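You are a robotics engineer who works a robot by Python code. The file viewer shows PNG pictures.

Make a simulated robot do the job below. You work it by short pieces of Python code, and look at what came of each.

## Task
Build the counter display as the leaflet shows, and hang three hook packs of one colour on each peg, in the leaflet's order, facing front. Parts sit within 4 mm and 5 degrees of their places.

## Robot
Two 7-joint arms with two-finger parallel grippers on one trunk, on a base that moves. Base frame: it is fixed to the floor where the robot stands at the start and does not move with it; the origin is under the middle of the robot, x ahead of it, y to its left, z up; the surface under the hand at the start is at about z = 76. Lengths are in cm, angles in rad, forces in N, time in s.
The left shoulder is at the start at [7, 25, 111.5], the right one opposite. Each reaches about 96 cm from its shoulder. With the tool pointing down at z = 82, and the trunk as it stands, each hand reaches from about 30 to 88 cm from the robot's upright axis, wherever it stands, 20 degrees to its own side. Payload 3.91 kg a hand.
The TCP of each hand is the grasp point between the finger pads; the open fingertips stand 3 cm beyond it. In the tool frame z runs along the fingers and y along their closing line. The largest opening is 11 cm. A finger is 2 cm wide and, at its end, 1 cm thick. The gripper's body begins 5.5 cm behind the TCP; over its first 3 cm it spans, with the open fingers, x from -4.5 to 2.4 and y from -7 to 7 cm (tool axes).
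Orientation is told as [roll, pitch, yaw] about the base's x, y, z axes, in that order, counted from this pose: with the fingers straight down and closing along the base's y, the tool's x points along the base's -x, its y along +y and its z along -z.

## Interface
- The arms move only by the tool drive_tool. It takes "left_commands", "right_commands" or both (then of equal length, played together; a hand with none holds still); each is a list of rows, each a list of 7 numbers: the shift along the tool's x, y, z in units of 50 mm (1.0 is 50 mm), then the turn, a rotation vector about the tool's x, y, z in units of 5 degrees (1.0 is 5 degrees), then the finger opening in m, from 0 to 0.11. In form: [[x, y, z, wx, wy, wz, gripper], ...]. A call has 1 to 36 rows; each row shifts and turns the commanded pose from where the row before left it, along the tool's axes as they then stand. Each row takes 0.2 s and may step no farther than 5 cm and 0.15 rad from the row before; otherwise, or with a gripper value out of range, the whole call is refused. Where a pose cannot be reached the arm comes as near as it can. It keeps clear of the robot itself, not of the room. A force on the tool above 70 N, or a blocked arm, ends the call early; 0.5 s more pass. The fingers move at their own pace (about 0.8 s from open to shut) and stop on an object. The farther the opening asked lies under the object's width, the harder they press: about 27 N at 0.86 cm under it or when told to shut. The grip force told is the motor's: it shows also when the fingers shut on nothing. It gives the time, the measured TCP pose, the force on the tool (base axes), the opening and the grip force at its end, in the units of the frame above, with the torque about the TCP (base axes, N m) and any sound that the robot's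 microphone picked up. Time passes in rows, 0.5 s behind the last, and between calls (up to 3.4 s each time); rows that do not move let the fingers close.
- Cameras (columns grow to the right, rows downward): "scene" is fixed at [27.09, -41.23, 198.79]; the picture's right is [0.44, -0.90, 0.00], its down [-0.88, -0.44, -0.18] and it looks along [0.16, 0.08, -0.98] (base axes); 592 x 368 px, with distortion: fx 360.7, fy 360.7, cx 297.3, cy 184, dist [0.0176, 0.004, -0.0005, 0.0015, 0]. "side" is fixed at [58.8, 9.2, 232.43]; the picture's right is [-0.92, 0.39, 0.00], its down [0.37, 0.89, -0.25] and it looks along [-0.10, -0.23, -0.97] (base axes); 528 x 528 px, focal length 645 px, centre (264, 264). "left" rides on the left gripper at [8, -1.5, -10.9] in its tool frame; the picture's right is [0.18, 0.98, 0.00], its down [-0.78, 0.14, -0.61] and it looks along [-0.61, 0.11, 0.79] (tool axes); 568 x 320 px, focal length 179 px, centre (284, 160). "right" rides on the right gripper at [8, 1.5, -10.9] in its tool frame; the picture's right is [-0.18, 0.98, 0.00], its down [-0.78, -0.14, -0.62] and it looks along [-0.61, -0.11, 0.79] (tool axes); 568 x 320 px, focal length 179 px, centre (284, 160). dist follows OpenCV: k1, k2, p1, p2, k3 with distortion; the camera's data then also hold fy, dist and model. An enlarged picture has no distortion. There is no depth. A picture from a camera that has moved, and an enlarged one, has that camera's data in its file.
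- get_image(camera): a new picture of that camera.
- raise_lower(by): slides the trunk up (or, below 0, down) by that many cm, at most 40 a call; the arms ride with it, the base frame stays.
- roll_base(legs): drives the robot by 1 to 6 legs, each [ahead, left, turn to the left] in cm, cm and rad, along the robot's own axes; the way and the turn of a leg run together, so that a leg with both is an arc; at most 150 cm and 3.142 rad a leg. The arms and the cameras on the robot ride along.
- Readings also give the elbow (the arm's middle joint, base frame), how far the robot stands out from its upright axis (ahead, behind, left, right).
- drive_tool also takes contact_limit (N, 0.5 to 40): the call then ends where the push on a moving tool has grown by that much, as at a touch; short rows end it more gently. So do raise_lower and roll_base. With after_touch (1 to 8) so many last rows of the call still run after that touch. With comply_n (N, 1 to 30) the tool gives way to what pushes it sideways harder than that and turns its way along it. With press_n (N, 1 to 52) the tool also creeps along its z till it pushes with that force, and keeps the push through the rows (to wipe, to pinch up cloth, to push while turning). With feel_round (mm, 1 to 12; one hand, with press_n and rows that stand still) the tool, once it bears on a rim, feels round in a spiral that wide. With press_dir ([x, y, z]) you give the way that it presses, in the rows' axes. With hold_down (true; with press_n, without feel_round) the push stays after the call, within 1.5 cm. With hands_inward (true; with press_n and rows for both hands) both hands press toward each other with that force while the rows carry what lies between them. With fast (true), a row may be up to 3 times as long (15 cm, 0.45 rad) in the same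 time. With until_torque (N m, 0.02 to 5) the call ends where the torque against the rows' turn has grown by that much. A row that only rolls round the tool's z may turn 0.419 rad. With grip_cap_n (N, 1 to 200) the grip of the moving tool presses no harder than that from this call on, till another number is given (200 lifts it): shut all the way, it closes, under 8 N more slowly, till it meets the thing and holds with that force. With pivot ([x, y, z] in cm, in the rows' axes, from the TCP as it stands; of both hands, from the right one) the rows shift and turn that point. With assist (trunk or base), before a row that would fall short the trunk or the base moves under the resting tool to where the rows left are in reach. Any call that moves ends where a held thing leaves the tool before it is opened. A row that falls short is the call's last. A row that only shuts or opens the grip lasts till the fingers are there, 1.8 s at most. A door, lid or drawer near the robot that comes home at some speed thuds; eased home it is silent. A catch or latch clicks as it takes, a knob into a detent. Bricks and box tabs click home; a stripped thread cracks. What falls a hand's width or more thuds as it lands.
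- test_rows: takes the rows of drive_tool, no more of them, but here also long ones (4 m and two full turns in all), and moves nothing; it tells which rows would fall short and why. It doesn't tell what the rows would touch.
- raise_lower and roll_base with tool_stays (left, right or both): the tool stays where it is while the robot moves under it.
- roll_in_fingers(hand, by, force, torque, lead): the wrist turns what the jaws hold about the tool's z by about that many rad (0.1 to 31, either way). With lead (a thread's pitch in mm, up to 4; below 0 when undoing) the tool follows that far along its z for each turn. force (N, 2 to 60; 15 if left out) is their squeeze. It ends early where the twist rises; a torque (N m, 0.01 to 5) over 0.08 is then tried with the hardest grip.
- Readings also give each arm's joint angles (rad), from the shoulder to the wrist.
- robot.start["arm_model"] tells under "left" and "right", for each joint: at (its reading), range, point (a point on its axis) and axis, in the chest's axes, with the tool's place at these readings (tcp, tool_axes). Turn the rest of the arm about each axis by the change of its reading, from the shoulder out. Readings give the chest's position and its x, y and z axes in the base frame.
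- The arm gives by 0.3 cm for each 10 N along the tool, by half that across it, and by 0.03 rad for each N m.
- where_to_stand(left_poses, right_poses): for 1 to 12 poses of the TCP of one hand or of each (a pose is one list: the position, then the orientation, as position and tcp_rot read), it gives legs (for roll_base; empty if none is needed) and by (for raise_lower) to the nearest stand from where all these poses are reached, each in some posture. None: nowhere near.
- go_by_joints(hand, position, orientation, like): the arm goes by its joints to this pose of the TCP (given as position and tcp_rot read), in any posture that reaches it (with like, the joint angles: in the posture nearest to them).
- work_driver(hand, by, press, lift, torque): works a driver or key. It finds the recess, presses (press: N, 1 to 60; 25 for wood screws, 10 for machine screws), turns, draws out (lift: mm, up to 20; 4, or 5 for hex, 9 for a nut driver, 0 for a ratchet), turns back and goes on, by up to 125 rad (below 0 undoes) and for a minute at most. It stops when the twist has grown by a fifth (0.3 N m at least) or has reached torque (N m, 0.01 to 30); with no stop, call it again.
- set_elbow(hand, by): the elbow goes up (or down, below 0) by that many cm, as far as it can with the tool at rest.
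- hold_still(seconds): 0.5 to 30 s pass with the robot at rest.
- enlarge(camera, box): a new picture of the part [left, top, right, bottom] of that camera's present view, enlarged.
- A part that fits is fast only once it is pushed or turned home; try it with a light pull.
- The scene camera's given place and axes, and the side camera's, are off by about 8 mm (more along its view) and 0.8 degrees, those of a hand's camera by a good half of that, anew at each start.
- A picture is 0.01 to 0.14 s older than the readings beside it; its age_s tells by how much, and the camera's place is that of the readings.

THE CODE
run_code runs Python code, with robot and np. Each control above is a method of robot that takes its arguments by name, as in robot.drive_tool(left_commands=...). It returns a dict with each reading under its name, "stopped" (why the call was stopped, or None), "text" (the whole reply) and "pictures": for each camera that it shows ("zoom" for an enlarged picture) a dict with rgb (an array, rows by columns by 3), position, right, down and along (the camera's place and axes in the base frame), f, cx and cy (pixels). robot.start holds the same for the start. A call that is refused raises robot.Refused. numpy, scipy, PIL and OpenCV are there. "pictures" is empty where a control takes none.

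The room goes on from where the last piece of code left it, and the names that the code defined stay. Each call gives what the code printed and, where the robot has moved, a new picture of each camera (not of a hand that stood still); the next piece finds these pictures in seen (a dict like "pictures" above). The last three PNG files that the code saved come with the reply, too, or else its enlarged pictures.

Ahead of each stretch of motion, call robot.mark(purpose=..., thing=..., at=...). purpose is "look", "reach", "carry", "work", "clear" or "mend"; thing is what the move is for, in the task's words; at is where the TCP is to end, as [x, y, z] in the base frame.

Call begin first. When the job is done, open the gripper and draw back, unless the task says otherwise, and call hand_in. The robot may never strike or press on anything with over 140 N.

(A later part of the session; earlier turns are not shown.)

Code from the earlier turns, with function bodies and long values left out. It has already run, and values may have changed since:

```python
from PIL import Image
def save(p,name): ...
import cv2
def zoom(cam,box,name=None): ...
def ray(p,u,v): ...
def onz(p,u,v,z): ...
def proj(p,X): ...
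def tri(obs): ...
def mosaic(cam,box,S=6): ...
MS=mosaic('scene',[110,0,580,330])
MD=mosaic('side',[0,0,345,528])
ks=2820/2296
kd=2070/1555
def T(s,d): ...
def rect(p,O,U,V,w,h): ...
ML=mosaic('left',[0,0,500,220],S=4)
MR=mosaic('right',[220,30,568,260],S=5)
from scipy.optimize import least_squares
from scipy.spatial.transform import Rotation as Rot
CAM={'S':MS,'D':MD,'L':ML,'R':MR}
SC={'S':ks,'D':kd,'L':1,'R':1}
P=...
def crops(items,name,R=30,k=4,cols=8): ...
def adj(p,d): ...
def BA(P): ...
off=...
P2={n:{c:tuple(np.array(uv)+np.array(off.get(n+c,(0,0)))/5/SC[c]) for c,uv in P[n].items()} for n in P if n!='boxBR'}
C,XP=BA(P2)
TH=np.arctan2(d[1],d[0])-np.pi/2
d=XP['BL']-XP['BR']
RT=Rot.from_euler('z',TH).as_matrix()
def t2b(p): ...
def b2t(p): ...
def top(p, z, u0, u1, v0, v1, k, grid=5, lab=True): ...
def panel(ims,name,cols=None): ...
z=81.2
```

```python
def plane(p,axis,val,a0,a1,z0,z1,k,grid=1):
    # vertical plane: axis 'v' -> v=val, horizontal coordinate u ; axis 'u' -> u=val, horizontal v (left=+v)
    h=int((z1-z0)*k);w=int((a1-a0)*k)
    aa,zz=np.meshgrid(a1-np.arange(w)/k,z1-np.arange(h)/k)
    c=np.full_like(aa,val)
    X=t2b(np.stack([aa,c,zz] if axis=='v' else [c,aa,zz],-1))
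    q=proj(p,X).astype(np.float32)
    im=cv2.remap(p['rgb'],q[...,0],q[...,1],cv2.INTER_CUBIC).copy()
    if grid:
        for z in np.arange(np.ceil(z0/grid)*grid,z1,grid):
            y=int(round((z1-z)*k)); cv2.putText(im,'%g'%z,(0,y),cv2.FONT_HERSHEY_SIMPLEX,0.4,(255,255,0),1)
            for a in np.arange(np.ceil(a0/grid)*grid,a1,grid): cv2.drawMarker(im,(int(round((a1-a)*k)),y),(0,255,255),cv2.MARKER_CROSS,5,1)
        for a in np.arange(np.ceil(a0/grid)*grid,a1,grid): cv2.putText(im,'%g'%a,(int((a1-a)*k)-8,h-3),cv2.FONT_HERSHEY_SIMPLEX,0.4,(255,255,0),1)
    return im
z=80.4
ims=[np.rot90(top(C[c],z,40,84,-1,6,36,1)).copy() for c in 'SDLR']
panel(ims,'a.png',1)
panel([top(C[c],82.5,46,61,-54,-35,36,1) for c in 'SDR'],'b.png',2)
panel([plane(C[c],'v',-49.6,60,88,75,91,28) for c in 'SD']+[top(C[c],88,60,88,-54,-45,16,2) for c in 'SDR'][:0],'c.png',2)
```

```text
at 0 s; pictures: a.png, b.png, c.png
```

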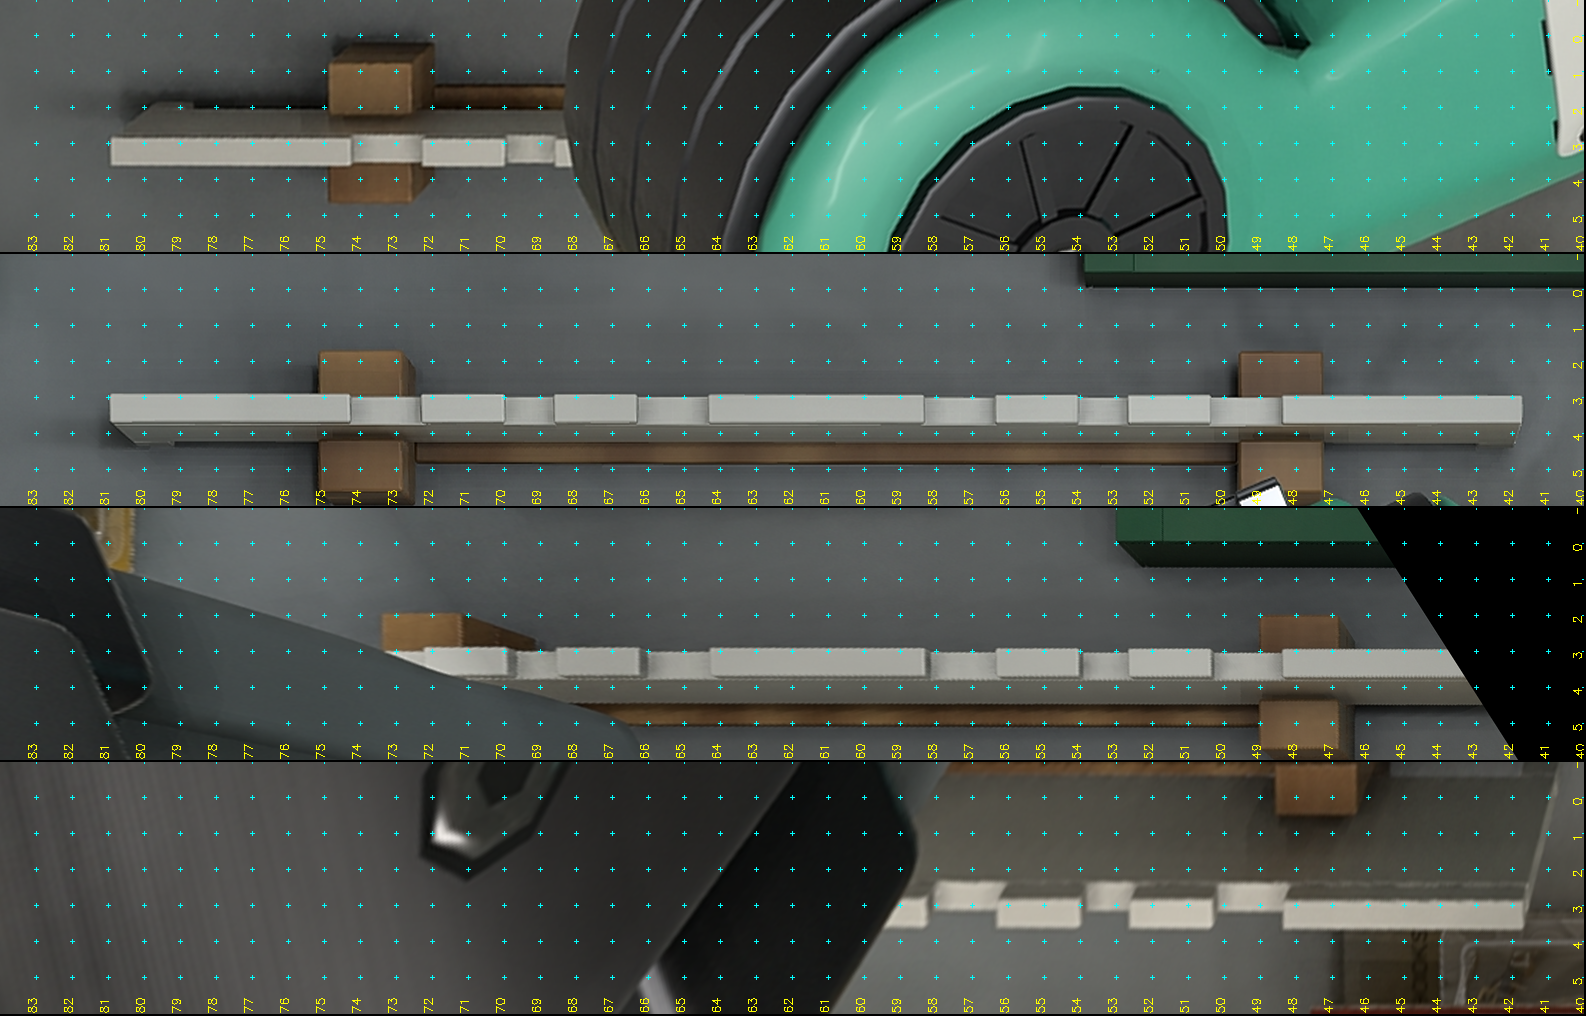

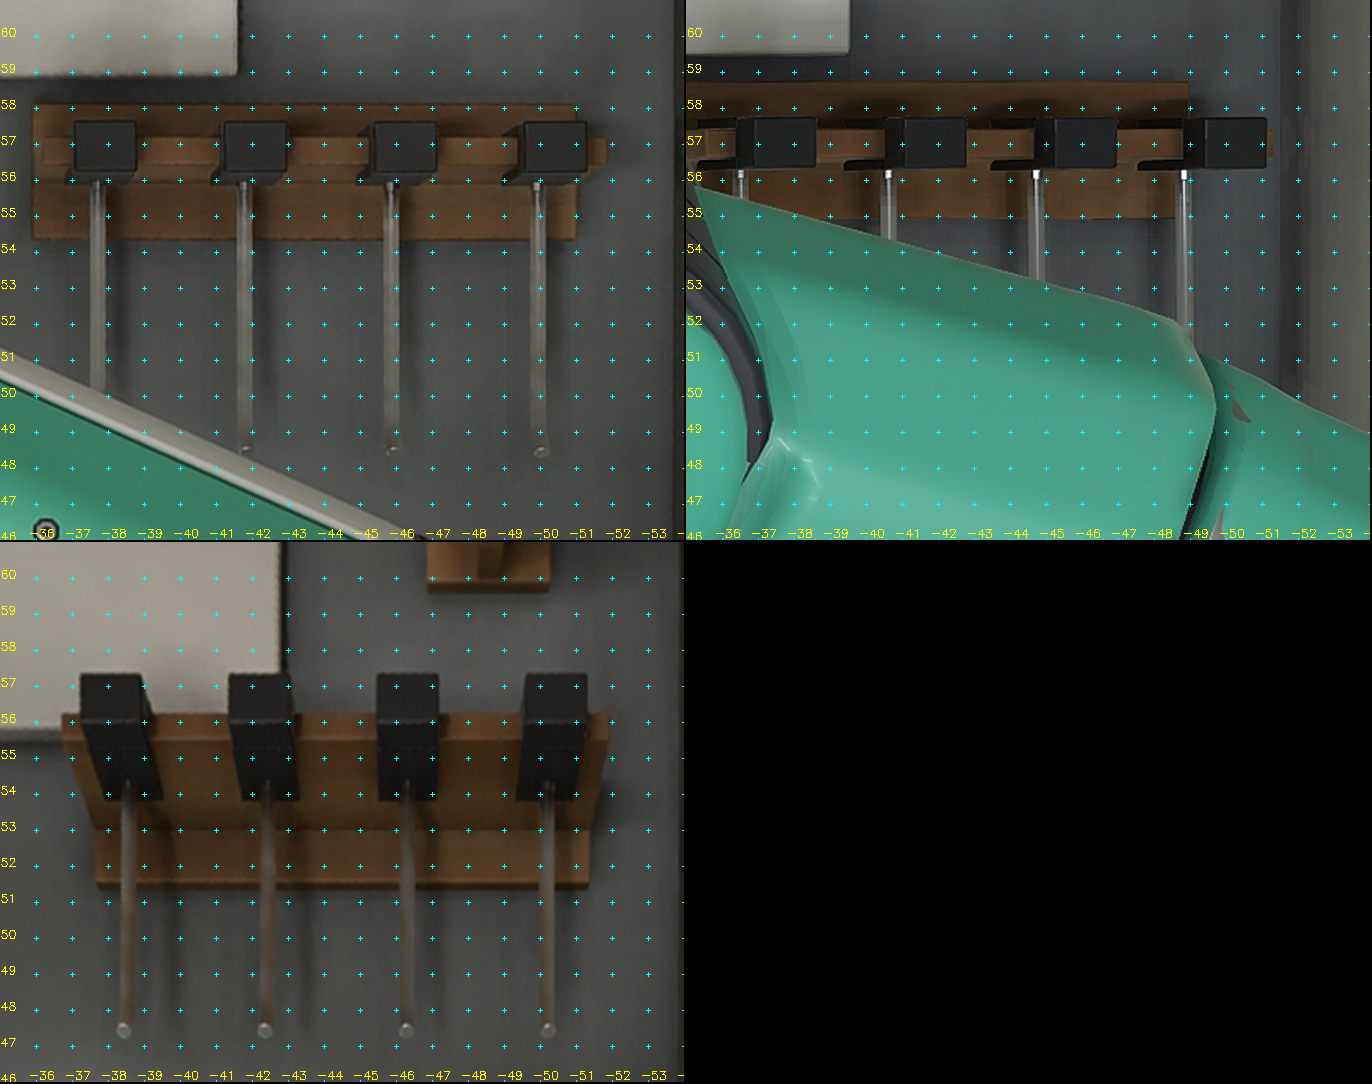

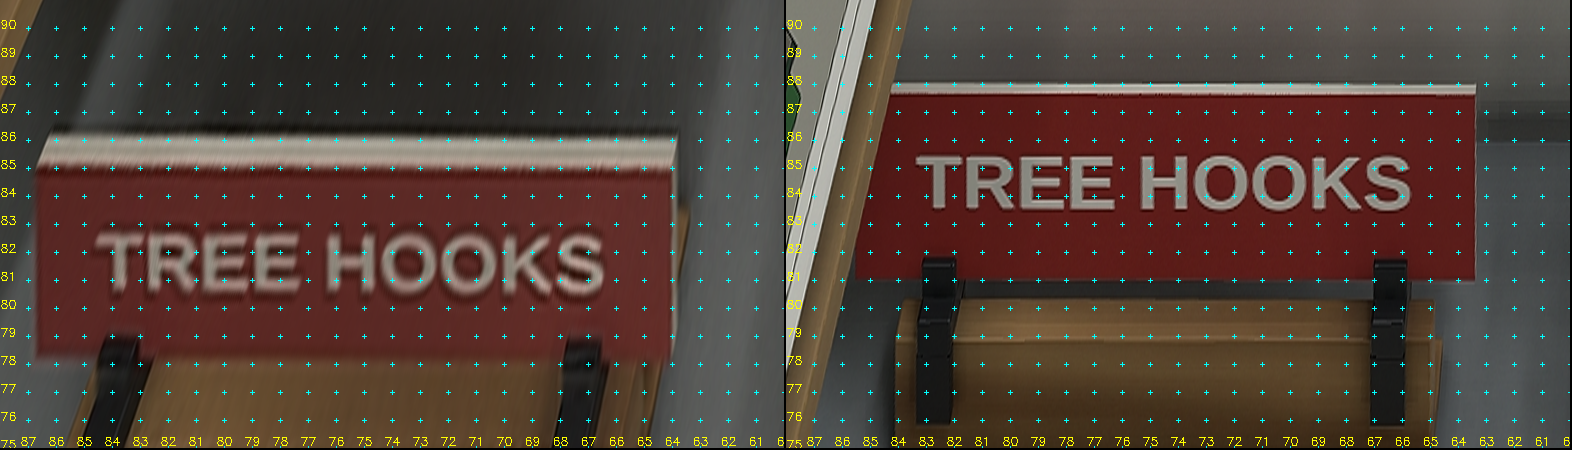

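```python
R0=np.diag([-1.,1,-1])
def rot2R(r): return Rot.from_euler('xyz',r).as_matrix()@R0
def R2rot(R): return Rot.from_matrix(R@R0).as_euler('xyz')
AM=robot.start['arm_model']
ST=dict(robot.start)
def chest(s=None):
    s=s or ST
    return np.array(s['chest position'],float),np.array(s['chest axes'],float).T
def fk(hand,q,ch=None):
    m=AM[hand];cp,cR=ch or chest()
    R=cR.copy();t=cp.copy();pts=[];axs=[]
    for i in range(7):
        a=np.array(m['axis'][i]);a=a/np.linalg.norm(a);p=np.array(m['point'][i])
        pts.append(R@p+t);axs.append(R@a)
        Ri=Rot.from_rotvec(a*(q[i]-m['at'][i])).as_matrix()
        t=t+R@(p-Ri@p);R=R@Ri
    return R@np.array(m['tcp'])+t,R@np.array(m['tool_axes']).T,np.array(pts),np.array(axs)
for h in('left','right'):
    p,R,pts,ax=fk(h,ST[h+'_joint angles']);print(p,ST[h+'_position'],R2rot(R),pts[3],ST[h+'_elbow'])
    print(np.linalg.norm(pts[1]-pts[3]),np.linalg.norm(pts[3]-pts[5]),np.linalg.norm(pts[5]-p))
r=robot.test_rows(left_commands=[[-2,0,0,0,0,0,0.11],[0,-2,1,0,0,-5,0.11]])
print(r)
print(robot.where_to_stand(left_poses=[list(t2b([90,-4.5,79]))+[0,0,TH]],right_poses=[list(t2b([88,-34,79]))+[0,0,TH]]))
# shelf
def TT(**k):
    X,e=tri([(C[c],uv[0]*SC[c],uv[1]*SC[c]) for c,uv in k.items()]);return np.round(b2t(X),2),e
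crops([('shL S',MS,np.array((1048,300))*ks),('shL D',MD,np.array((519,1370))*kd),('shR S',MS,np.array((1822,1110))*ks),('shR D',MD,np.array((590,165))*kd)],'c.png',R=40,k=5,cols=4)
panel([top(C[c],75.85,80,100,-41,2,30,1) for c in 'DL'],'a.png',1)
```

```text
[ 49.68492695  -2.26200615 102.8130323 ] [49.93, -2.26, 102.7] [ 0.00097259 -0.0028235  -0.00011308] [ 46.2492646   33.05084682 111.18214156] [46.21, 32.78, 111.28]
40.05397372025859 37.06072599209198 19.000516693922503
[ 16.75979227 -55.1254752  110.76218457] [17.13, -55.28, 110.53] [ 1.72243809e-04 -3.38636798e-03  5.75625729e-06] [ 42.5337393  -28.56450586 129.67834731] [42.68, -28.33, 129.64]
40.054910000857866 37.05596739216486 19.00052722190554
{'stopped': None, 'text': 'every row is in reach', 'every row is in reach': '', 'pictures': {}}
{'stopped': None, 'text': 'legs: [[22.5, -22.5, 0.0], [0.0, 0.0, -0.262]]\nby: 0.0', 'legs': [[22.5, -22.5, 0.0], [0.0, 0.0, -0.262]], 'by': 0.0, 'pictures': {}}
at 0 s; pictures: scene, side, c.png, a.png
```

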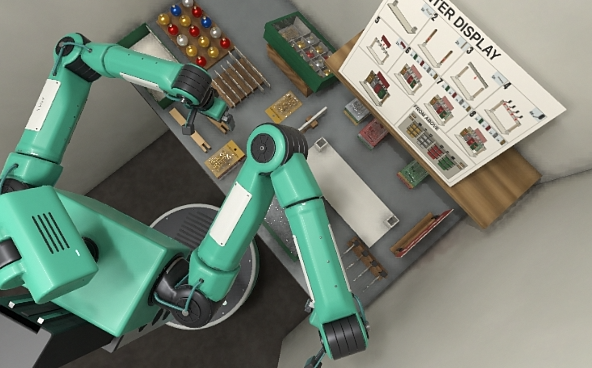

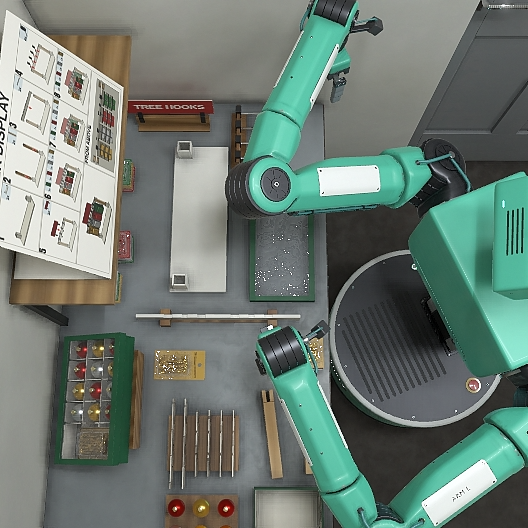

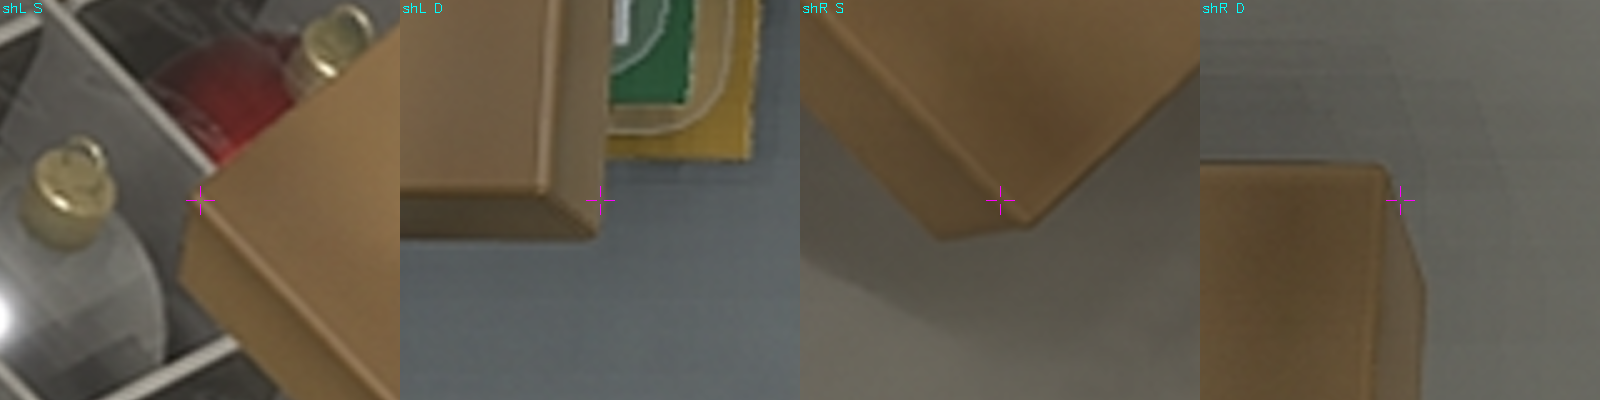

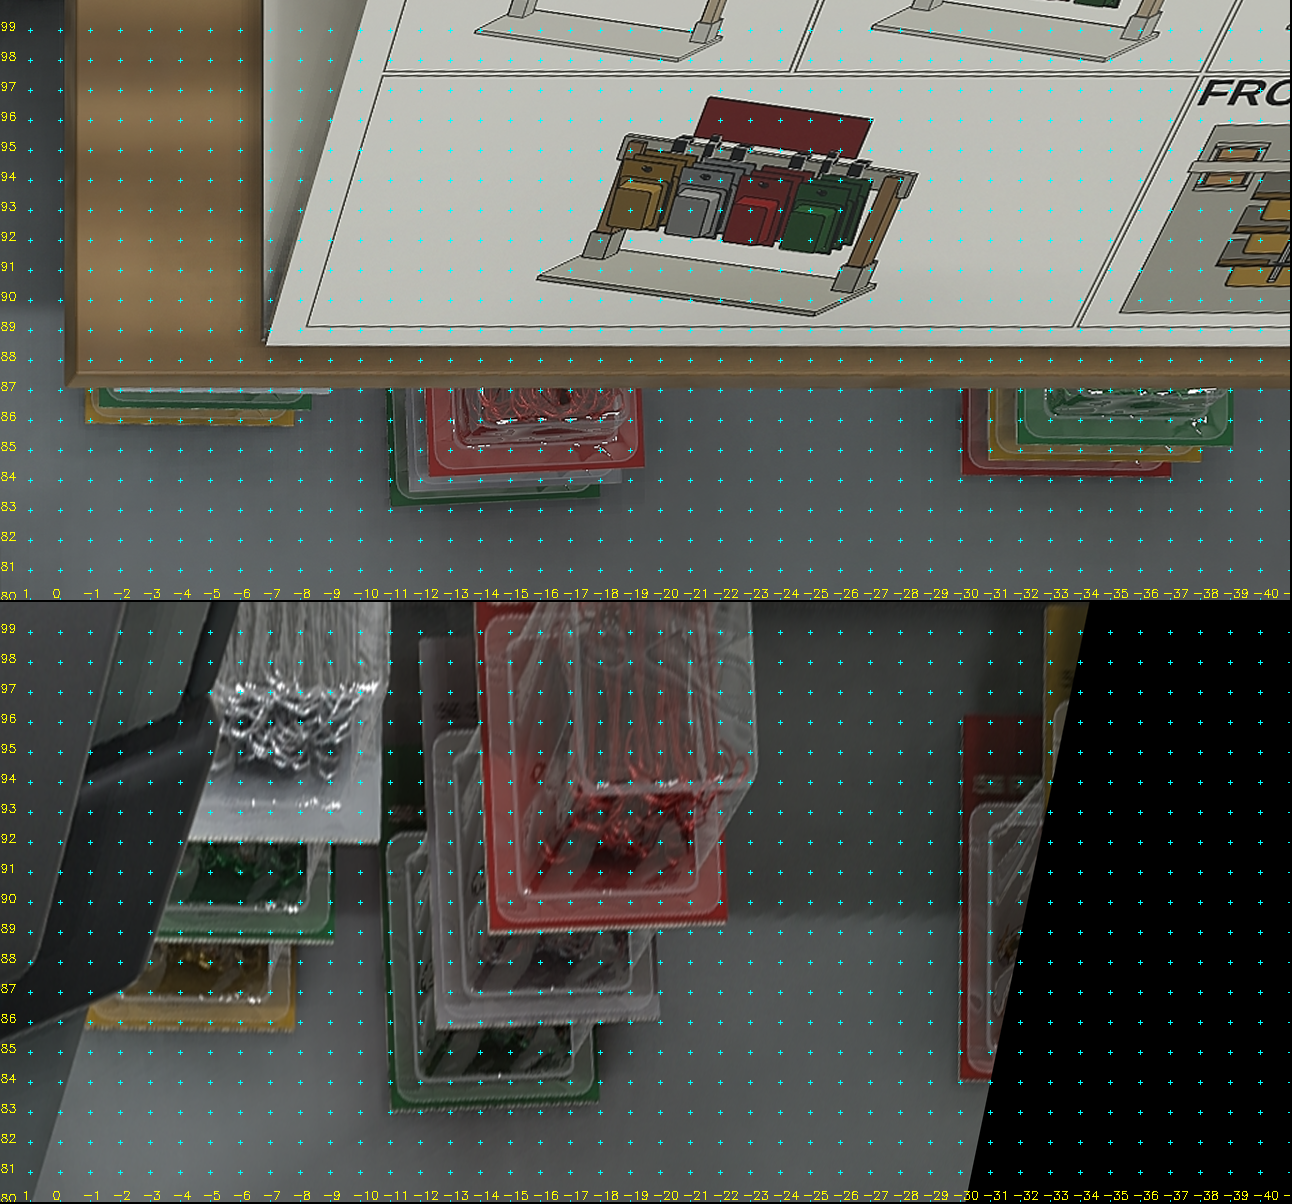

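```python
def TTo(items):
    X,e=tri([(C[c],uv[0]*SC[c]+o[0],uv[1]*SC[c]+o[1]) for c,uv,o in items]);return np.round(b2t(X),2),e
print(TTo([('S',(1048,300),(0,-1)),('D',(519,1370),(-11,-2))]),TTo([('S',(1048,300),(-4,15)),('D',(519,1370),(-.4,7.6))]))
print(TTo([('S',(1822,1110),(5.6,5)),('D',(590,165),(-3.4,-7))]),TTo([('S',(1822,1110),(-12,8)),('D',(590,165),(5.4,18))]))
print('wall floor',b2t(onz(C['S'],880*ks,1612*ks,0)),b2t(onz(C['S'],960*ks,1545*ks,0)),'left',b2t(onz(C['S'],5*ks,855*ks,0)),b2t(onz(C['S'],285*ks,637*ks,0)))
# corner line
def pl(c,a,b):
    n=np.cross(ray(C[c],a[0]*SC[c],a[1]*SC[c]),ray(C[c],b[0]*SC[c],b[1]*SC[c]));return n,n@C[c]['position']
n1,d1=pl('S',(2060,904),(2270,846));n2,d2=pl('D',(100,0),(175,135))
print('corner',b2t(np.linalg.solve(np.array([n1,n2,[0,0,1]]),[d1,d2,110])))
ZT=75.75
def Rt(z,x):
    z=np.array(z,float);z/=np.linalg.norm(z);x=np.array(x,float);x-=z*(x@z);x/=np.linalg.norm(x)
    return RT@np.column_stack([x,np.cross(z,x),z])
def Rz(deg): return Rot.from_euler('z',deg,degrees=True).as_matrix()
def PO(p,R): return (t2b(p),R)
def jac(hand,q,ch):
    p,R,pts,ax=fk(hand,q,ch)
    return p,R,np.vstack([np.cross(ax,p-pts).T/30,ax.T]),pts
def ik(hand,q,pose,ch=None,it=60):
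    q=np.array(q,float);rg=np.array(AM[hand]['range'])
    for i in range(it):
        p,R,J,pts=jac(hand,q,ch)
        e=np.r_[(pose[0]-p)/30,Rot.from_matrix(pose[1]@R.T).as_rotvec()]
        if np.linalg.norm(e)<3e-4: break
        if np.linalg.norm(e)>0.3: e=e*0.3/np.linalg.norm(e)
        w=np.ones(7)
        for k in range(3):
            Jw=J*w;dq=w*(Jw.T@np.linalg.solve(Jw@Jw.T+1e-3*np.eye(6),e))
            bad=((q+dq<rg[:,0]+.03)&(dq<0))|((q+dq>rg[:,1]-.03)&(dq>0))
            if not bad.any(): break
            w[bad]=0
        q=np.clip(q+dq,rg[:,0],rg[:,1])
    return q,np.linalg.norm(e)
def chest_at(u,v,phi,z):
    return np.r_[t2b([u,v,0])[:2],z]+RT@Rz(phi)@np.array([0.8,-0.45,0]),RT@Rz(phi)
def family(hand,pose,ch,n=150,seed=0):
    rs=np.random.RandomState(seed);rg=np.array(AM[hand]['range']);out=[]
    for i in range(n):
        q,e=ik(hand,rs.uniform(rg[:,0],rg[:,1])*0.8,pose,ch,40)
        if e<1e-3 and all(np.abs(q-o).max()>0.35 for o in out): out.append(q)
    return sorted(out,key=lambda q:q[2])
np.set_printoptions(precision=2,suppress=True,linewidth=170)
DOWN=Rt([0,0,-1],[-1,0,0])
ch=chest_at(5,10,22.8,111.5)
for nm,ps in [('c',PO([88.9,-33.6,78.8],DOWN)),('F',PO([40,-40,78.8],DOWN)),('M2',PO([56,19.5,78.8],DOWN))]:
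    print(nm)
    for q in family('right',ps,ch,60): print(q,b2t(fk('right',q,ch)[2][3]))
```

```text
(array([ 79.9 ,   6.02, 108.5 ]), [array([-1. ,  0.5]), array([-1.1, -0.4])]) (array([ 79.85,   6.06, 107.11]), [array([-0.7,  0.3]), array([-0.6, -0.2])])
(array([ 79.76, -53.69, 108.67]), [array([0.1, 0.1]), array([0.4, 0.3])]) (array([ 79.77, -53.73, 107.1 ]), [array([-0.3,  0.2]), array([-0.,  0.])])
wall floor [ 11.57411042 -55.13391476   0.        ] [ 22.51228185 -55.59030053   0.        ] left [-11.11942239  73.91585169   0.        ] [29.3585385  73.76386396  0.        ]
corner [100.36279677 -55.80966526 110.        ]
c
[ 1.68  1.02 -2.39  0.8   2.16 -1.13  0.02] [ 54.99 -32.64 112.73]
[ 1.3   1.1  -1.54  0.8   1.63 -1.33  0.09] [ 52.87 -35.02 106.37]
[ 1.02  1.05 -0.95  0.8   1.29 -1.48  0.08] [ 52.05 -34.57 101.58]
[ 0.89  0.98 -0.6   0.8   1.05 -1.58  0.04] [ 51.85 -33.23  98.37]
[ 0.8   0.73  0.12  0.8   0.39 -1.77 -0.17] [ 52.92 -26.54  92.4 ]
[ 0.8   0.72  0.14  0.8  -2.77  1.77  2.96] [ 53.   -26.3   92.32]
[ 0.87  0.56  0.52  0.8  -0.09 -1.8  -0.37] [ 54.75 -20.67  91.46]
[0.95 0.47 0.78 0.8  2.74 1.76 2.65] [ 56.25 -16.93  92.48]
[ 0.97  0.45  0.84  0.8  -0.48 -1.75 -0.52] [ 56.62 -16.07  92.88]
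[ 1.22  0.33  1.39  0.8  -1.14 -1.55 -0.72] [ 59.8  -10.7   99.43]
[1.23 0.33 1.41 0.8  1.99 1.54 2.42] [ 59.88 -10.64  99.69]
[ 1.4   0.33  1.75  0.8  -1.55 -1.37 -0.76] [ 61.17 -10.14 105.17]
[1.41 0.34 1.77 0.8  1.57 1.36 2.38] [ 61.22 -10.2  105.47]
[1.57 0.39 2.11 0.8  1.17 1.19 2.42] [ 61.65 -12.08 110.72]
F
[ 1.78  2.49 -2.04  2.24  1.23 -1.41  0.21] [  3.96 -45.69 104.27]
[ 1.18  2.3  -1.91  2.24  1.38 -0.92  0.36] [ 11.97 -48.31 120.56]
[ 0.9   2.25 -1.8   2.24 -1.72  0.72 -2.74] [ 17.02 -47.64 125.84]
[ 0.49  2.21 -1.62  2.24  1.49 -0.45  0.46] [ 24.75 -45.3  131.15]
[-0.19  2.25 -1.32  2.24 -1.26  0.01 -2.9 ] [ 38.61 -38.37 134.79]
[-0.2   2.25 -1.32  2.24 -0.83  0.    2.95] [ 38.78 -38.27 134.8 ]
[-0.2   2.25 -1.32  2.24  2.62 -0.   -0.49] [ 38.83 -38.23 134.8 ]
[-0.2   2.25 -1.32  2.24 -0.35  0.    2.47] [ 38.85 -38.22 134.8 ]
[-0.2   2.25 -1.32  2.24  0.12  0.    2.01] [ 38.9  -38.19 134.8 ]
[-0.2   2.25 -1.32  2.24 -2.62 -0.   -1.53] [ 38.95 -38.16 134.8 ]
[-0.4   2.29 -1.24  2.24  1.58  0.14  0.6 ] [ 43.13 -35.39 134.43]
[-1.05  0.51  1.1   2.24  1.1  -1.71  0.08] [  3.19 -41.22  93.67]
[0.88 0.17 1.79 2.24 2.17 1.91 1.16] [52.6  -7.07 86.4 ]
[ 0.89  0.17  1.8   2.24 -0.98 -1.91 -1.99] [52.83 -7.04 86.69]
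[2.93 0.89 1.83 2.24 0.9  0.01 1.22] [ 39.01 -38.12 134.8 ]
[2.92 0.88 1.83 2.24 1.37 0.01 0.76] [ 39.33 -37.93 134.79]
[ 1.27  0.29  1.94  2.24 -1.18 -1.54 -2.19] [59.85 -8.75 99.72]
[2.44 0.77 1.99 2.24 1.64 0.38 0.64] [ 49.7  -30.26 132.21]
[1.51 0.39 2.   2.24 1.87 1.29 0.86] [ 61.56 -11.86 108.61]
[ 1.66  0.45  2.03  2.24 -1.32 -1.14 -2.33] [ 61.44 -14.36 113.84]
M2
[ 1.99  0.25 -2.51  1.92 -1.34  0.69 -1.39] [ 58.49  -4.37 126.02]
[ 1.95  0.29 -2.45  1.92  1.75 -0.75  1.77] [ 59.21  -5.85 124.64]
[ 0.99  0.56 -1.25  1.92  1.12 -1.72  1.63] [ 56.58 -17.26  93.2 ]
[ 0.85  0.51 -1.07  1.91 -2.13  1.84 -1.58] [ 54.09 -16.39  88.85]
[ 0.71  0.43 -0.89  1.92  0.88 -1.97  1.46] [ 50.81 -14.68  84.46]
at 0 s; pictures: none, as the robot has not moved
```

```python
I3=(np.zeros(3),np.eye(3))
for h in('left','right'):
    p,R,pts,ax=fk(h,np.zeros(7),I3);print(h,p,'\n',R,'\n',pts,'\n',ax)
```

```text
left [  6.96  25.04 -95.98] 
 [[-1.  0.  0.]
 [ 0.  1. -0.]
 [-0. -0. -1.]] 
 [[  6.59  17.55   0.04]
 [  6.59  25.11   0.03]
 [  6.63  25.1  -11.96]
 [  8.74  25.08 -39.96]
 [  6.78  25.07 -51.82]
 [  6.88  25.05 -76.98]
 [  6.91  25.05 -82.48]] 
 [[ 0. -1.  0.]
 [ 1.  0.  0.]
 [-0.  0.  1.]
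 [ 0. -1.  0.]
 [-0.  0.  1.]
 [-0. -1.  0.]
 [-0.  0.  1.]]
right [  6.94 -24.99 -95.93] 
 [[-1. -0.  0.]
 [-0.  1. -0.]
 [-0. -0. -1.]] 
 [[  6.59 -17.33   0.07]
 [  6.59 -24.89   0.08]
 [  6.63 -24.9  -11.93]
 [  8.74 -24.93 -39.92]
 [  6.79 -24.94 -51.77]
 [  6.87 -24.96 -76.93]
 [  6.9  -24.97 -82.43]] 
 [[ 0. -1.  0.]
 [-1.  0. -0.]
 [ 0. -0. -1.]
 [ 0. -1.  0.]
 [ 0. -0. -1.]
 [ 0. -1.  0.]
 [ 0. -0. -1.]]
at 0 s; pictures: none, as the robot has not moved
```

```python
E_=np.array([2.12,0,-40.]);F_=np.array([-1.87,0,-37.01])
def Ry(a): return Rot.from_euler('y',a).as_matrix()
_q4=np.linspace(0.11,2.52,400);_d=np.array([np.linalg.norm(E_+Ry(-a)@F_) for a in _q4])
def scan(hand,pose,ch,psis=np.radians(np.arange(-180,180,10))):
    # psi: 0 elbow down, +90 elbow outward, 180 up
    s=1 if hand=='left' else -1;S=np.array([6.6,25.*s,0.05]);cp,cR=ch
    W=cR.T@(pose[0]-19*pose[1][:,2]-cp);Rtool=cR.T@pose[1]
    w=W-S;d=np.linalg.norm(w)
    if d>_d[0] or d<_d[-1]: return None
    q4=np.interp(-d,-_d,_q4);w0=E_+Ry(-q4)@F_
    a0=w0/np.linalg.norm(w0);b0=E_-a0*(E_@a0);b0/=np.linalg.norm(b0);B0=np.column_stack([a0,b0,np.cross(a0,b0)])
    a=w/d;dn=np.array([0,0,-1.]);dn=dn-a*(a@dn);dn/=np.linalg.norm(dn);out=np.cross(a,dn)*s
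    b=np.cos(psis)[:,None]*dn+np.sin(psis)[:,None]*out
    B=np.stack([np.broadcast_to(a,b.shape),b,np.cross(a,b)],-1);Rs=B@B0.T
    e=Rot.from_matrix(Rs).as_euler('YXZ')
    Rw=np.transpose(Rs@Ry(-q4),(0,2,1))@Rtool@R0
    g=Rot.from_matrix(Rw).as_euler('ZYZ')
    wrap=lambda x:(x+np.pi)%(2*np.pi)-np.pi
    rg=np.array(AM[hand]['range']);res=[]
    sh1=np.stack([-e[:,0],s*e[:,1],s*e[:,2]],-1);sh2=wrap(np.stack([-(e[:,0]+np.pi),s*(np.pi-e[:,1]),s*(e[:,2]+np.pi)],-1))
    w1=np.stack([s*g[:,0],-g[:,1],s*g[:,2]],-1);w2=wrap(np.stack([s*(g[:,0]+np.pi),g[:,1],s*(g[:,2]+np.pi)],-1))
    el=(Rs@E_+S)@cR.T+cp
    for bi,(sh,wr) in enumerate([(sh1,w1),(sh1,w2),(sh2,w1),(sh2,w2)]):
        q=np.hstack([sh,np.full((len(psis),1),q4),wr]);m=np.minimum(q-rg[:,0],rg[:,1]-q).min(1)
        res.append((q,m))
    return res,b2t(el),d,psis
import warnings;warnings.filterwarnings('ignore')
def show(nm,hand,pose,ch):
    r=scan(hand,pose,ch)
    if r is None: print(nm,'out');return
    res,el,d,ps=r;o='%s d=%.0f'%(nm,d)
    for bi,(q,m) in enumerate(res):
        ok=(m>0.06)&(el[:,1]>-48.5)&((el[:,2]>87)|(el[:,0]<27))
        if ok.any():
            idx=np.where(ok)[0];runs=np.split(idx,np.where(np.diff(idx)>1)[0]+1)
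            o+=' | %s%s '%('AB'[bi//2],'-+'[bi%2])+','.join('%d..%d(q7 %.1f..%.1f)'%(np.degrees(ps[r[0]]),np.degrees(ps[r[-1]]),q[r[0],6],q[r[-1],6]) for r in runs)
    print(o)
DOWNF=Rt([0,0,-1],[1,0,0]);HOR=Rt([1,0,0],[0,0,1])
def keys():
    return [('c',PO([88.9,-33.6,78.8],DOWN)),('a',PO([90.5,-4.3,78.8],DOWN)),('F',PO([40,-38,78.8],DOWN)),('M2',PO([56,19.5,78.8],DOWN)),
    ('rail',PO([61.3,3.3,82],Rt([0,0,-1],[0,-1,0]))),('rail2',PO([70.8,-22.9,98],DOWN)),('peg1',PO([57,-50.4,84],DOWN)),('peg2',PO([70.8,-11,98],DOWN)),
    ('hdr',PO([74,-49,90],Rt([0,0,-1],[0,1,0]))),
    ('pkd',PO([42,12,83.8],DOWNF)),('pkM2',PO([57,19.5,79],DOWNF)),('pkF',PO([41,-38,79],DOWNF)),('hangG',PO([58,-34.8,88],HOR)),('hangY',PO([58,-11,88],HOR))]
for z in (112,130):
    ch=chest_at(5,10,22.8,z);print('--',z)
    for nm,ps in keys(): show(nm,'right',ps,ch)
```

```text
-- 112
c d=72 | A- -140..130(q7 -0.6..0.0) | A+ -140..-20(q7 2.5..2.7)
a d=71 | A- -140..130(q7 -0.3..0.5) | A+ -140..-40(q7 2.9..2.9),20..130(q7 -2.9..-2.6)
F d=36 | A- -180..-59(q7 2.2..-2.0),59..70(q7 0.0..0.1) | A+ -170..-59(q7 0.3..1.1) | B- -180..-150(q7 2.2..-2.6),90..110(q7 0.3..0.4),130..170(q7 0.5..0.9) | B+ -170..-150(q7 0.3..0.6),90..110(q7 -2.9..-2.8),130..170(q7 -2.7..-2.3)
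M2 d=48 | A- 59..130(q7 1.6..1.8) | A+ 59..130(q7 -1.6..-1.4)
rail d=43 | A- 59..119(q7 -0.3..-0.1) | A+ 59..70(q7 2.8..2.9) | B- 130..130(q7 -0.1..-0.1)
rail2 d=51 | A- -160..-70(q7 -0.6..-1.2),70..90(q7 0.7..0.7) | A+ -170..-70(q7 2.7..2.0),70..90(q7 -2.4..-2.4) | B- 90..150(q7 0.7..0.3) | B+ 90..150(q7 -2.4..-2.8)
peg1 d=54 | A- -170..-59(q7 -1.1..-1.6),59..70(q7 -0.1..-0.0) | A+ -180..-59(q7 2.3..1.5) | B- -170..-150(q7 -1.1..-1.5),59..70(q7 -0.1..-0.0),130..170(q7 -0.0..-0.6) | B+ -180..-150(q7 2.3..1.6),160..170(q7 2.8..2.6)
peg2 d=49 | A- -150..-130(q7 -0.6..-0.8),70..100(q7 1.0..0.9) | A+ -150..-130(q7 2.6..2.3),70..100(q7 -2.2..-2.2) | B- 100..140(q7 0.9..0.7) | B+ 100..140(q7 -2.2..-2.4)
hdr d=65 | A- -160..-50(q7 0.7..0.4),50..90(q7 1.5..1.6) | A+ -180..-50(q7 -2.2..-2.7),50..90(q7 -1.7..-1.6),170..170(q7 -2.1..-2.1) | B- -160..-160(q7 0.7..0.7),90..160(q7 1.6..1.2) | B+ -180..-160(q7 -2.2..-2.5),90..170(q7 -1.6..-2.1)
pkd d=32 | A- 70..140(q7 -1.1..-0.8) | A+ 70..140(q7 2.0..2.3)
pkM2 d=48 | A- 59..130(q7 -1.6..-1.4) | A+ 59..130(q7 1.5..1.8)
pkF d=36 | A- -180..-59(q7 -1.0..1.2) | A+ -170..-59(q7 -2.7..-2.0),59..70(q7 0.1..0.1) | B- -180..-150(q7 -1.0..0.7),90..100(q7 -2.9..-2.8),140..170(q7 -2.6..-2.4) | B+ -170..-150(q7 -2.7..-2.5),90..100(q7 0.3..0.3),140..170(q7 0.5..0.8)
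hangG d=38 | A- -180..-170(q7 -0.2..-0.1),-10..50(q7 2.1..2.6),70..80(q7 -1.6..-1.0) | A+ -180..-180(q7 2.9..2.9),-10..80(q7 -1.0..2.1) | B- -180..-170(q7 -0.2..-0.1),100..100(q7 -0.8..-0.8),160..170(q7 -0.4..-0.3) | B+ -180..-180(q7 2.9..2.9),100..100(q7 2.4..2.4),160..170(q7 2.7..2.8)
hangY d=30
-- 130
c out
a d=76 | A- -130..140(q7 -0.1..0.2) | A+ 40..140(q7 -2.9..-2.9)
F d=46 | A- -180..-180(q7 2.2..2.2),-110..90(q7 -2.4..0.2),170..170(q7 1.6..1.6) | A+ -110..-29(q7 0.8..1.7),29..50(q7 2.6..2.9),170..170(q7 -1.6..-1.6) | B- -180..-180(q7 2.2..2.2),160..170(q7 1.2..1.6) | B+ 160..170(q7 -2.0..-1.6)
M2 d=56 | A- -20..130(q7 0.5..1.9) | A+ 29..130(q7 -2.0..-1.3)
rail d=51 | A- -20..130(q7 -1.5..0.0) | A+ 29..90(q7 2.3..2.9)
rail2 d=52 | A- -150..-50(q7 -1.0..-1.0),50..110(q7 0.5..0.7) | A+ -150..-50(q7 2.1..2.2),50..110(q7 -2.7..-2.4) | B- 110..170(q7 0.7..0.1) | B+ 110..160(q7 -2.4..-2.8)
peg1 d=60 | A- -150..90(q7 -1.6..-0.0),160..170(q7 -0.2..-0.5) | A+ -150..-29(q7 1.5..1.9),29..50(q7 2.7..2.9),160..170(q7 2.9..2.6) | B- -170..-170(q7 -1.2..-1.2),50..80(q7 -0.3..-0.1),150..170(q7 -0.1..-0.5) | B+ -180..-170(q7 2.3..1.9),50..50(q7 2.9..2.9),160..170(q7 2.9..2.6)
peg2 d=51 | A- -140..-119(q7 -0.9..-1.0),-50..-50(q7 -0.7..-0.7),50..110(q7 0.7..1.0) | A+ -140..-119(q7 2.2..2.1),-50..-50(q7 2.4..2.4),50..110(q7 -2.4..-2.2) | B- 130..150(q7 1.0..0.8) | B+ 130..150(q7 -2.2..-2.3)
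hdr d=68 | A- -150..119(q7 0.6..1.5) | A+ -150..-29(q7 -2.6..-2.5),29..119(q7 -1.9..-1.6)
pkd d=41 | A- -20..-20(q7 -2.6..-2.6),20..119(q7 -2.0..-0.8) | A+ 29..119(q7 1.3..2.4)
pkM2 d=56 | A- -20..130(q7 -2.7..-1.3) | A+ 29..130(q7 1.1..1.8)
pkF d=46 | A- -180..-180(q7 -1.0..-1.0),-110..50(q7 0.8..2.9),90..90(q7 -2.9..-2.9),170..170(q7 -1.6..-1.6) | A+ -110..-29(q7 -2.3..-1.4),29..90(q7 -0.5..0.2),170..170(q7 1.6..1.6) | B- -180..-180(q7 -1.0..-1.0),160..170(q7 -2.0..-1.6) | B+ 160..170(q7 1.2..1.6)
hangG d=52 | A- -70..50(q7 1.2..1.0),70..119(q7 0.1..-0.5),160..170(q7 -0.4..-0.3) | A+ -70..59(q7 -1.9..-2.6),80..119(q7 2.9..2.6),160..170(q7 2.7..2.8) | B- 160..160(q7 -0.4..-0.4) | B+ 160..160(q7 2.7..2.7)
hangY d=45 | A- 10..130(q7 -0.7..-0.8) | A+ 10..130(q7 2.4..2.4)
at 0 s; pictures: none, as the robot has not moved
```

```python
def postkeys(th):
    s,c=np.sin(np.radians(th)),np.cos(np.radians(th))
    return [('pick camfoot',PO([48.7,28,79],Rt([0,s,-c],[0,1,0]))),('pick2 camfoot',PO([40,27,79],Rt([0,s,-c],[0,1,0]))),('pick camslot',PO([48.7,28,79],Rt([0,s,-c],[0,-1,0]))),('pick2 camslot',PO([40,27,79],Rt([0,s,-c],[0,-1,0]))),
    ('Rsock -v below',PO([70.8,-37.5,91],Rt([0,-c,-s],[0,0,-1]))),('Rsock -v top',PO([70.8,-37.5,91],Rt([0,-c,-s],[0,0,1]))),
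    ('Lsock +v below',PO([70.8,-8,91],Rt([0,c,-s],[0,0,-1]))),('Lsock +v top',PO([70.8,-8,91],Rt([0,c,-s],[0,0,1]))),('Lsock -v top',PO([70.8,-2.6,91],Rt([0,-c,-s],[0,0,1])))]
for z in (118,130):
    ch=chest_at(5,10,22.8,z);print('--',z)
    for nm,ps in postkeys(10): show(nm,'right',ps,ch)
    for nm,ps in [postkeys(10)[i] for i in (0,2,8)]: show('LEFT '+nm,'left',ps,ch)
    show('F-90','right',PO([41,-38,78.8],Rt([0,0,-1],[0,1,0])),ch);show('pkF-90','right',PO([41,-39,78.8],Rt([0,0,-1],[0,-1,0])),ch)
    for nm,ps in keys()[:4]: show(nm,'right',ps,ch)
print(scan('right',(np.array(ST['right_position']),rot2R(ST['right_tcp_rot'])),chest(),np.radians([-150,-140,-130,-120]))[0][1][0])
```

```text
-- 118
pick camfoot d=49 | A- 70..140(q7 -2.9..-2.5) | A+ 50..140(q7 0.1..0.7)
pick2 camfoot d=44 | A- 50..140(q7 -2.9..-2.0) | A+ 50..140(q7 0.3..1.1)
pick camslot d=49 | A- 50..140(q7 0.1..0.7) | A+ 70..140(q7 -2.9..-2.5)
pick2 camslot d=44 | A- 50..140(q7 0.3..1.1) | A+ 50..140(q7 -2.9..-2.0)
Rsock -v below d=55 | A- -140..-110(q7 2.8..2.4),-80..-50(q7 1.6..1.2) | A+ -140..-50(q7 -0.3..-2.0)
Rsock -v top d=55 | A- -140..-110(q7 -0.3..-0.8),-80..-50(q7 -1.5..-2.0) | A+ -140..-50(q7 2.8..1.2)
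Lsock +v below d=57 | A- 40..90(q7 -1.3..-1.8) | A+ 40..119(q7 1.8..0.9) | B- 160..160(q7 -2.7..-2.7) | B+ 160..160(q7 0.4..0.4)
Lsock +v top d=57 | A- 40..90(q7 1.8..1.3) | A+ 40..119(q7 -1.3..-2.3) | B- 160..160(q7 0.4..0.4) | B+ 160..160(q7 -2.7..-2.7)
Lsock -v top d=61
LEFT pick camfoot d=52 | A- 59..140(q7 -0.6..-0.3) | A+ 59..140(q7 2.6..2.9)
LEFT pick camslot d=52 | A- 59..140(q7 2.6..2.9) | A+ 59..140(q7 -0.6..-0.3)
LEFT Lsock -v top d=75
F-90 d=39 | A- -180..-50(q7 -2.5..-0.2),50..80(q7 1.4..1.7) | A+ -170..-50(q7 1.5..2.9),50..80(q7 -1.7..-1.4) | B- -180..-150(q7 -2.5..-1.1),90..100(q7 1.8..1.9),150..170(q7 2.3..2.8) | B+ -170..-150(q7 1.5..2.0),90..100(q7 -1.3..-1.2),150..170(q7 -0.8..-0.3)
pkF-90 d=40 | A- -180..-50(q7 0.6..2.9),50..80(q7 -1.7..-1.4) | A+ -170..-50(q7 -1.5..-0.2),50..80(q7 1.4..1.7) | B- -180..-150(q7 0.6..2.1),90..100(q7 -1.3..-1.3),150..170(q7 -0.9..-0.4) | B+ -170..-150(q7 -1.5..-1.1),90..100(q7 1.8..1.9),150..170(q7 2.3..2.7)
c d=74 | A- -140..140(q7 -0.6..-0.1) | A+ -140..-29(q7 2.5..2.6)
a d=72 | A- -140..140(q7 -0.2..0.4) | A+ -140..-50(q7 2.9..2.9),29..140(q7 -2.8..-2.7)
F d=39 | A- -180..-180(q7 2.2..2.2),-160..-50(q7 -2.9..-1.8),50..70(q7 -0.2..0.1) | A+ -170..-50(q7 -0.1..1.3) | B- -180..-180(q7 2.2..2.2),-160..-150(q7 -2.9..-2.7),100..100(q7 0.3..0.3),150..170(q7 0.8..1.3) | B+ -170..-150(q7 -0.1..0.4),100..100(q7 -2.8..-2.8),150..170(q7 -2.4..-1.8)
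M2 d=50 | A- 50..130(q7 1.4..1.8) | A+ 50..130(q7 -1.7..-1.3)
-- 130
pick camfoot d=55 | A- -20..29(q7 2.2..2.9),80..130(q7 -2.9..-2.5) | A+ 20..130(q7 -0.4..0.7)
pick2 camfoot d=51 | A- -20..10(q7 2.4..2.8),59..119(q7 -2.8..-2.2) | A+ 29..119(q7 -0.1..1.0)
pick camslot d=55 | A- -20..130(q7 -0.9..0.7) | A+ 20..29(q7 2.8..2.9),80..130(q7 -2.9..-2.5)
pick2 camslot d=51 | A- -20..119(q7 -0.8..1.0) | A+ 59..119(q7 -2.8..-2.2)
Rsock -v below d=61 | A- -130..-110(q7 2.8..2.5),-80..50(q7 1.9..1.7),130..140(q7 2.7..2.8) | A+ -130..50(q7 -0.4..-1.4),130..140(q7 -0.5..-0.4)
Rsock -v top d=61 | A- -130..-110(q7 -0.4..-0.6),-80..50(q7 -1.2..-1.4),130..140(q7 -0.5..-0.4) | A+ -130..50(q7 2.8..1.7),130..140(q7 2.7..2.8)
Lsock +v below d=63 | A- 0..90(q7 -1.5..-2.0),130..140(q7 -2.5..-2.6) | A+ 0..140(q7 1.6..0.5)
Lsock +v top d=63 | A- 0..90(q7 1.6..1.1),130..140(q7 0.6..0.5) | A+ 0..140(q7 -1.5..-2.6)
Lsock -v top d=66 | A- -29..-20(q7 -1.5..-1.5) | A+ -29..-20(q7 1.6..1.6)
LEFT pick camfoot d=58 | A- -20..130(q7 -1.6..-0.2) | A+ -20..-20(q7 1.5..1.5),40..130(q7 2.3..2.9)
LEFT pick camslot d=58 | A- -20..130(q7 1.5..2.9) | A+ -20..-20(q7 -1.6..-1.6),40..130(q7 -0.9..-0.2)
LEFT Lsock -v top out
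F-90 d=47 | A- -110..90(q7 -0.7..1.8) | A+ -110..-59(q7 2.4..2.9),29..90(q7 -2.1..-1.4),170..170(q7 -0.0..-0.0) | B- -180..-180(q7 -2.5..-2.5),160..160(q7 2.7..2.7) | B+ 160..170(q7 -0.4..-0.0)
pkF-90 d=47 | A- -180..-180(q7 0.6..0.6),-110..-59(q7 2.4..2.9),-20..90(q7 -2.8..-1.4),170..170(q7 -0.1..-0.1) | A+ -110..-29(q7 -0.7..0.2),29..90(q7 1.0..1.7) | B- -180..-180(q7 0.6..0.6),160..170(q7 -0.5..-0.1) | B+ 160..160(q7 2.7..2.7)
c out
a d=76 | A- -130..140(q7 -0.1..0.2) | A+ 40..140(q7 -2.9..-2.9)
F d=46 | A- -180..-180(q7 2.2..2.2),-110..90(q7 -2.4..0.2),170..170(q7 1.6..1.6) | A+ -110..-29(q7 0.8..1.7),29..50(q7 2.6..2.9),170..170(q7 -1.6..-1.6) | B- -180..-180(q7 2.2..2.2),160..170(q7 1.2..1.6) | B+ 160..170(q7 -2.0..-1.6)
M2 d=56 | A- -20..130(q7 0.5..1.9) | A+ 29..130(q7 -2.0..-1.3)
[[ 2.7  -0.09  1.61  2.26  0.54  1.02  1.31]
 [ 2.54 -0.09  1.51  2.26  0.67  1.12  1.16]
 [ 2.39 -0.07  1.41  2.26  0.79  1.22  1.03]
 [ 2.24 -0.04  1.32  2.26  0.88  1.35  0.91]]
at 0 s; pictures: none, as the robot has not moved
```

```python
def pose(hand,s=None):
    s=s or ST
    return np.array(s[hand+'_position'],float),rot2R(s[hand+'_tcp_rot'])
def toolplane(p,ps,O,A,B,a0,a1,b0,b1,k,grid=1):
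    # picture x along A (a0..a1), picture up along B
    h=int((b1-b0)*k);w=int((a1-a0)*k)
    aa,bb=np.meshgrid(a0+np.arange(w)/k,b1-np.arange(h)/k)
    X=(np.array(O,float)+aa[...,None]*np.array(A,float)+bb[...,None]*np.array(B,float))@ps[1].T+ps[0]
    q=proj(p,X).astype(np.float32);im=cv2.remap(p['rgb'],q[...,0],q[...,1],cv2.INTER_CUBIC).copy()
    if grid:
        for b in np.arange(np.ceil(b0/grid)*grid,b1,grid):
            y=int(round((b1-b)*k));cv2.putText(im,'%g'%b,(0,y),cv2.FONT_HERSHEY_SIMPLEX,0.4,(255,255,0),1)
            for a in np.arange(np.ceil(a0/grid)*grid,a1,grid): cv2.drawMarker(im,(int(round((a-a0)*k)),y),(0,255,255),cv2.MARKER_CROSS,5,1)
        for a in np.arange(np.ceil(a0/grid)*grid,a1,grid): cv2.putText(im,'%g'%a,(int((a-a0)*k)-5,h-3),cv2.FONT_HERSHEY_SIMPLEX,0.4,(255,255,0),1)
    return im
RF=mosaic('right',[130,100,440,260],S=3);RFc=adj(RF,np.r_[C['R']['position']-MR['position'],Rot.align_vectors([C['R'][k] for k in('right','down','along')],[MR[k] for k in('right','down','along')])[0].as_rotvec()])
ps=pose('right')
panel([toolplane(RFc,ps,[1,0,0],[0,1,0],[0,0,1],-10,10,-6,5,40),toolplane(RFc,ps,[0,5.5,0],[1,0,0],[0,0,1],-3,3,-6,5,40),toolplane(RFc,ps,[0,-5.5,0],[1,0,0],[0,0,1],-3,3,-6,5,40)],'a.png')
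panel([top(C[c],z,46,68,0,30,26,1) for c,z in [('D',75.8),('D',80.3)]],'b.png')
```

```text
at 0 s; pictures: b.png
```

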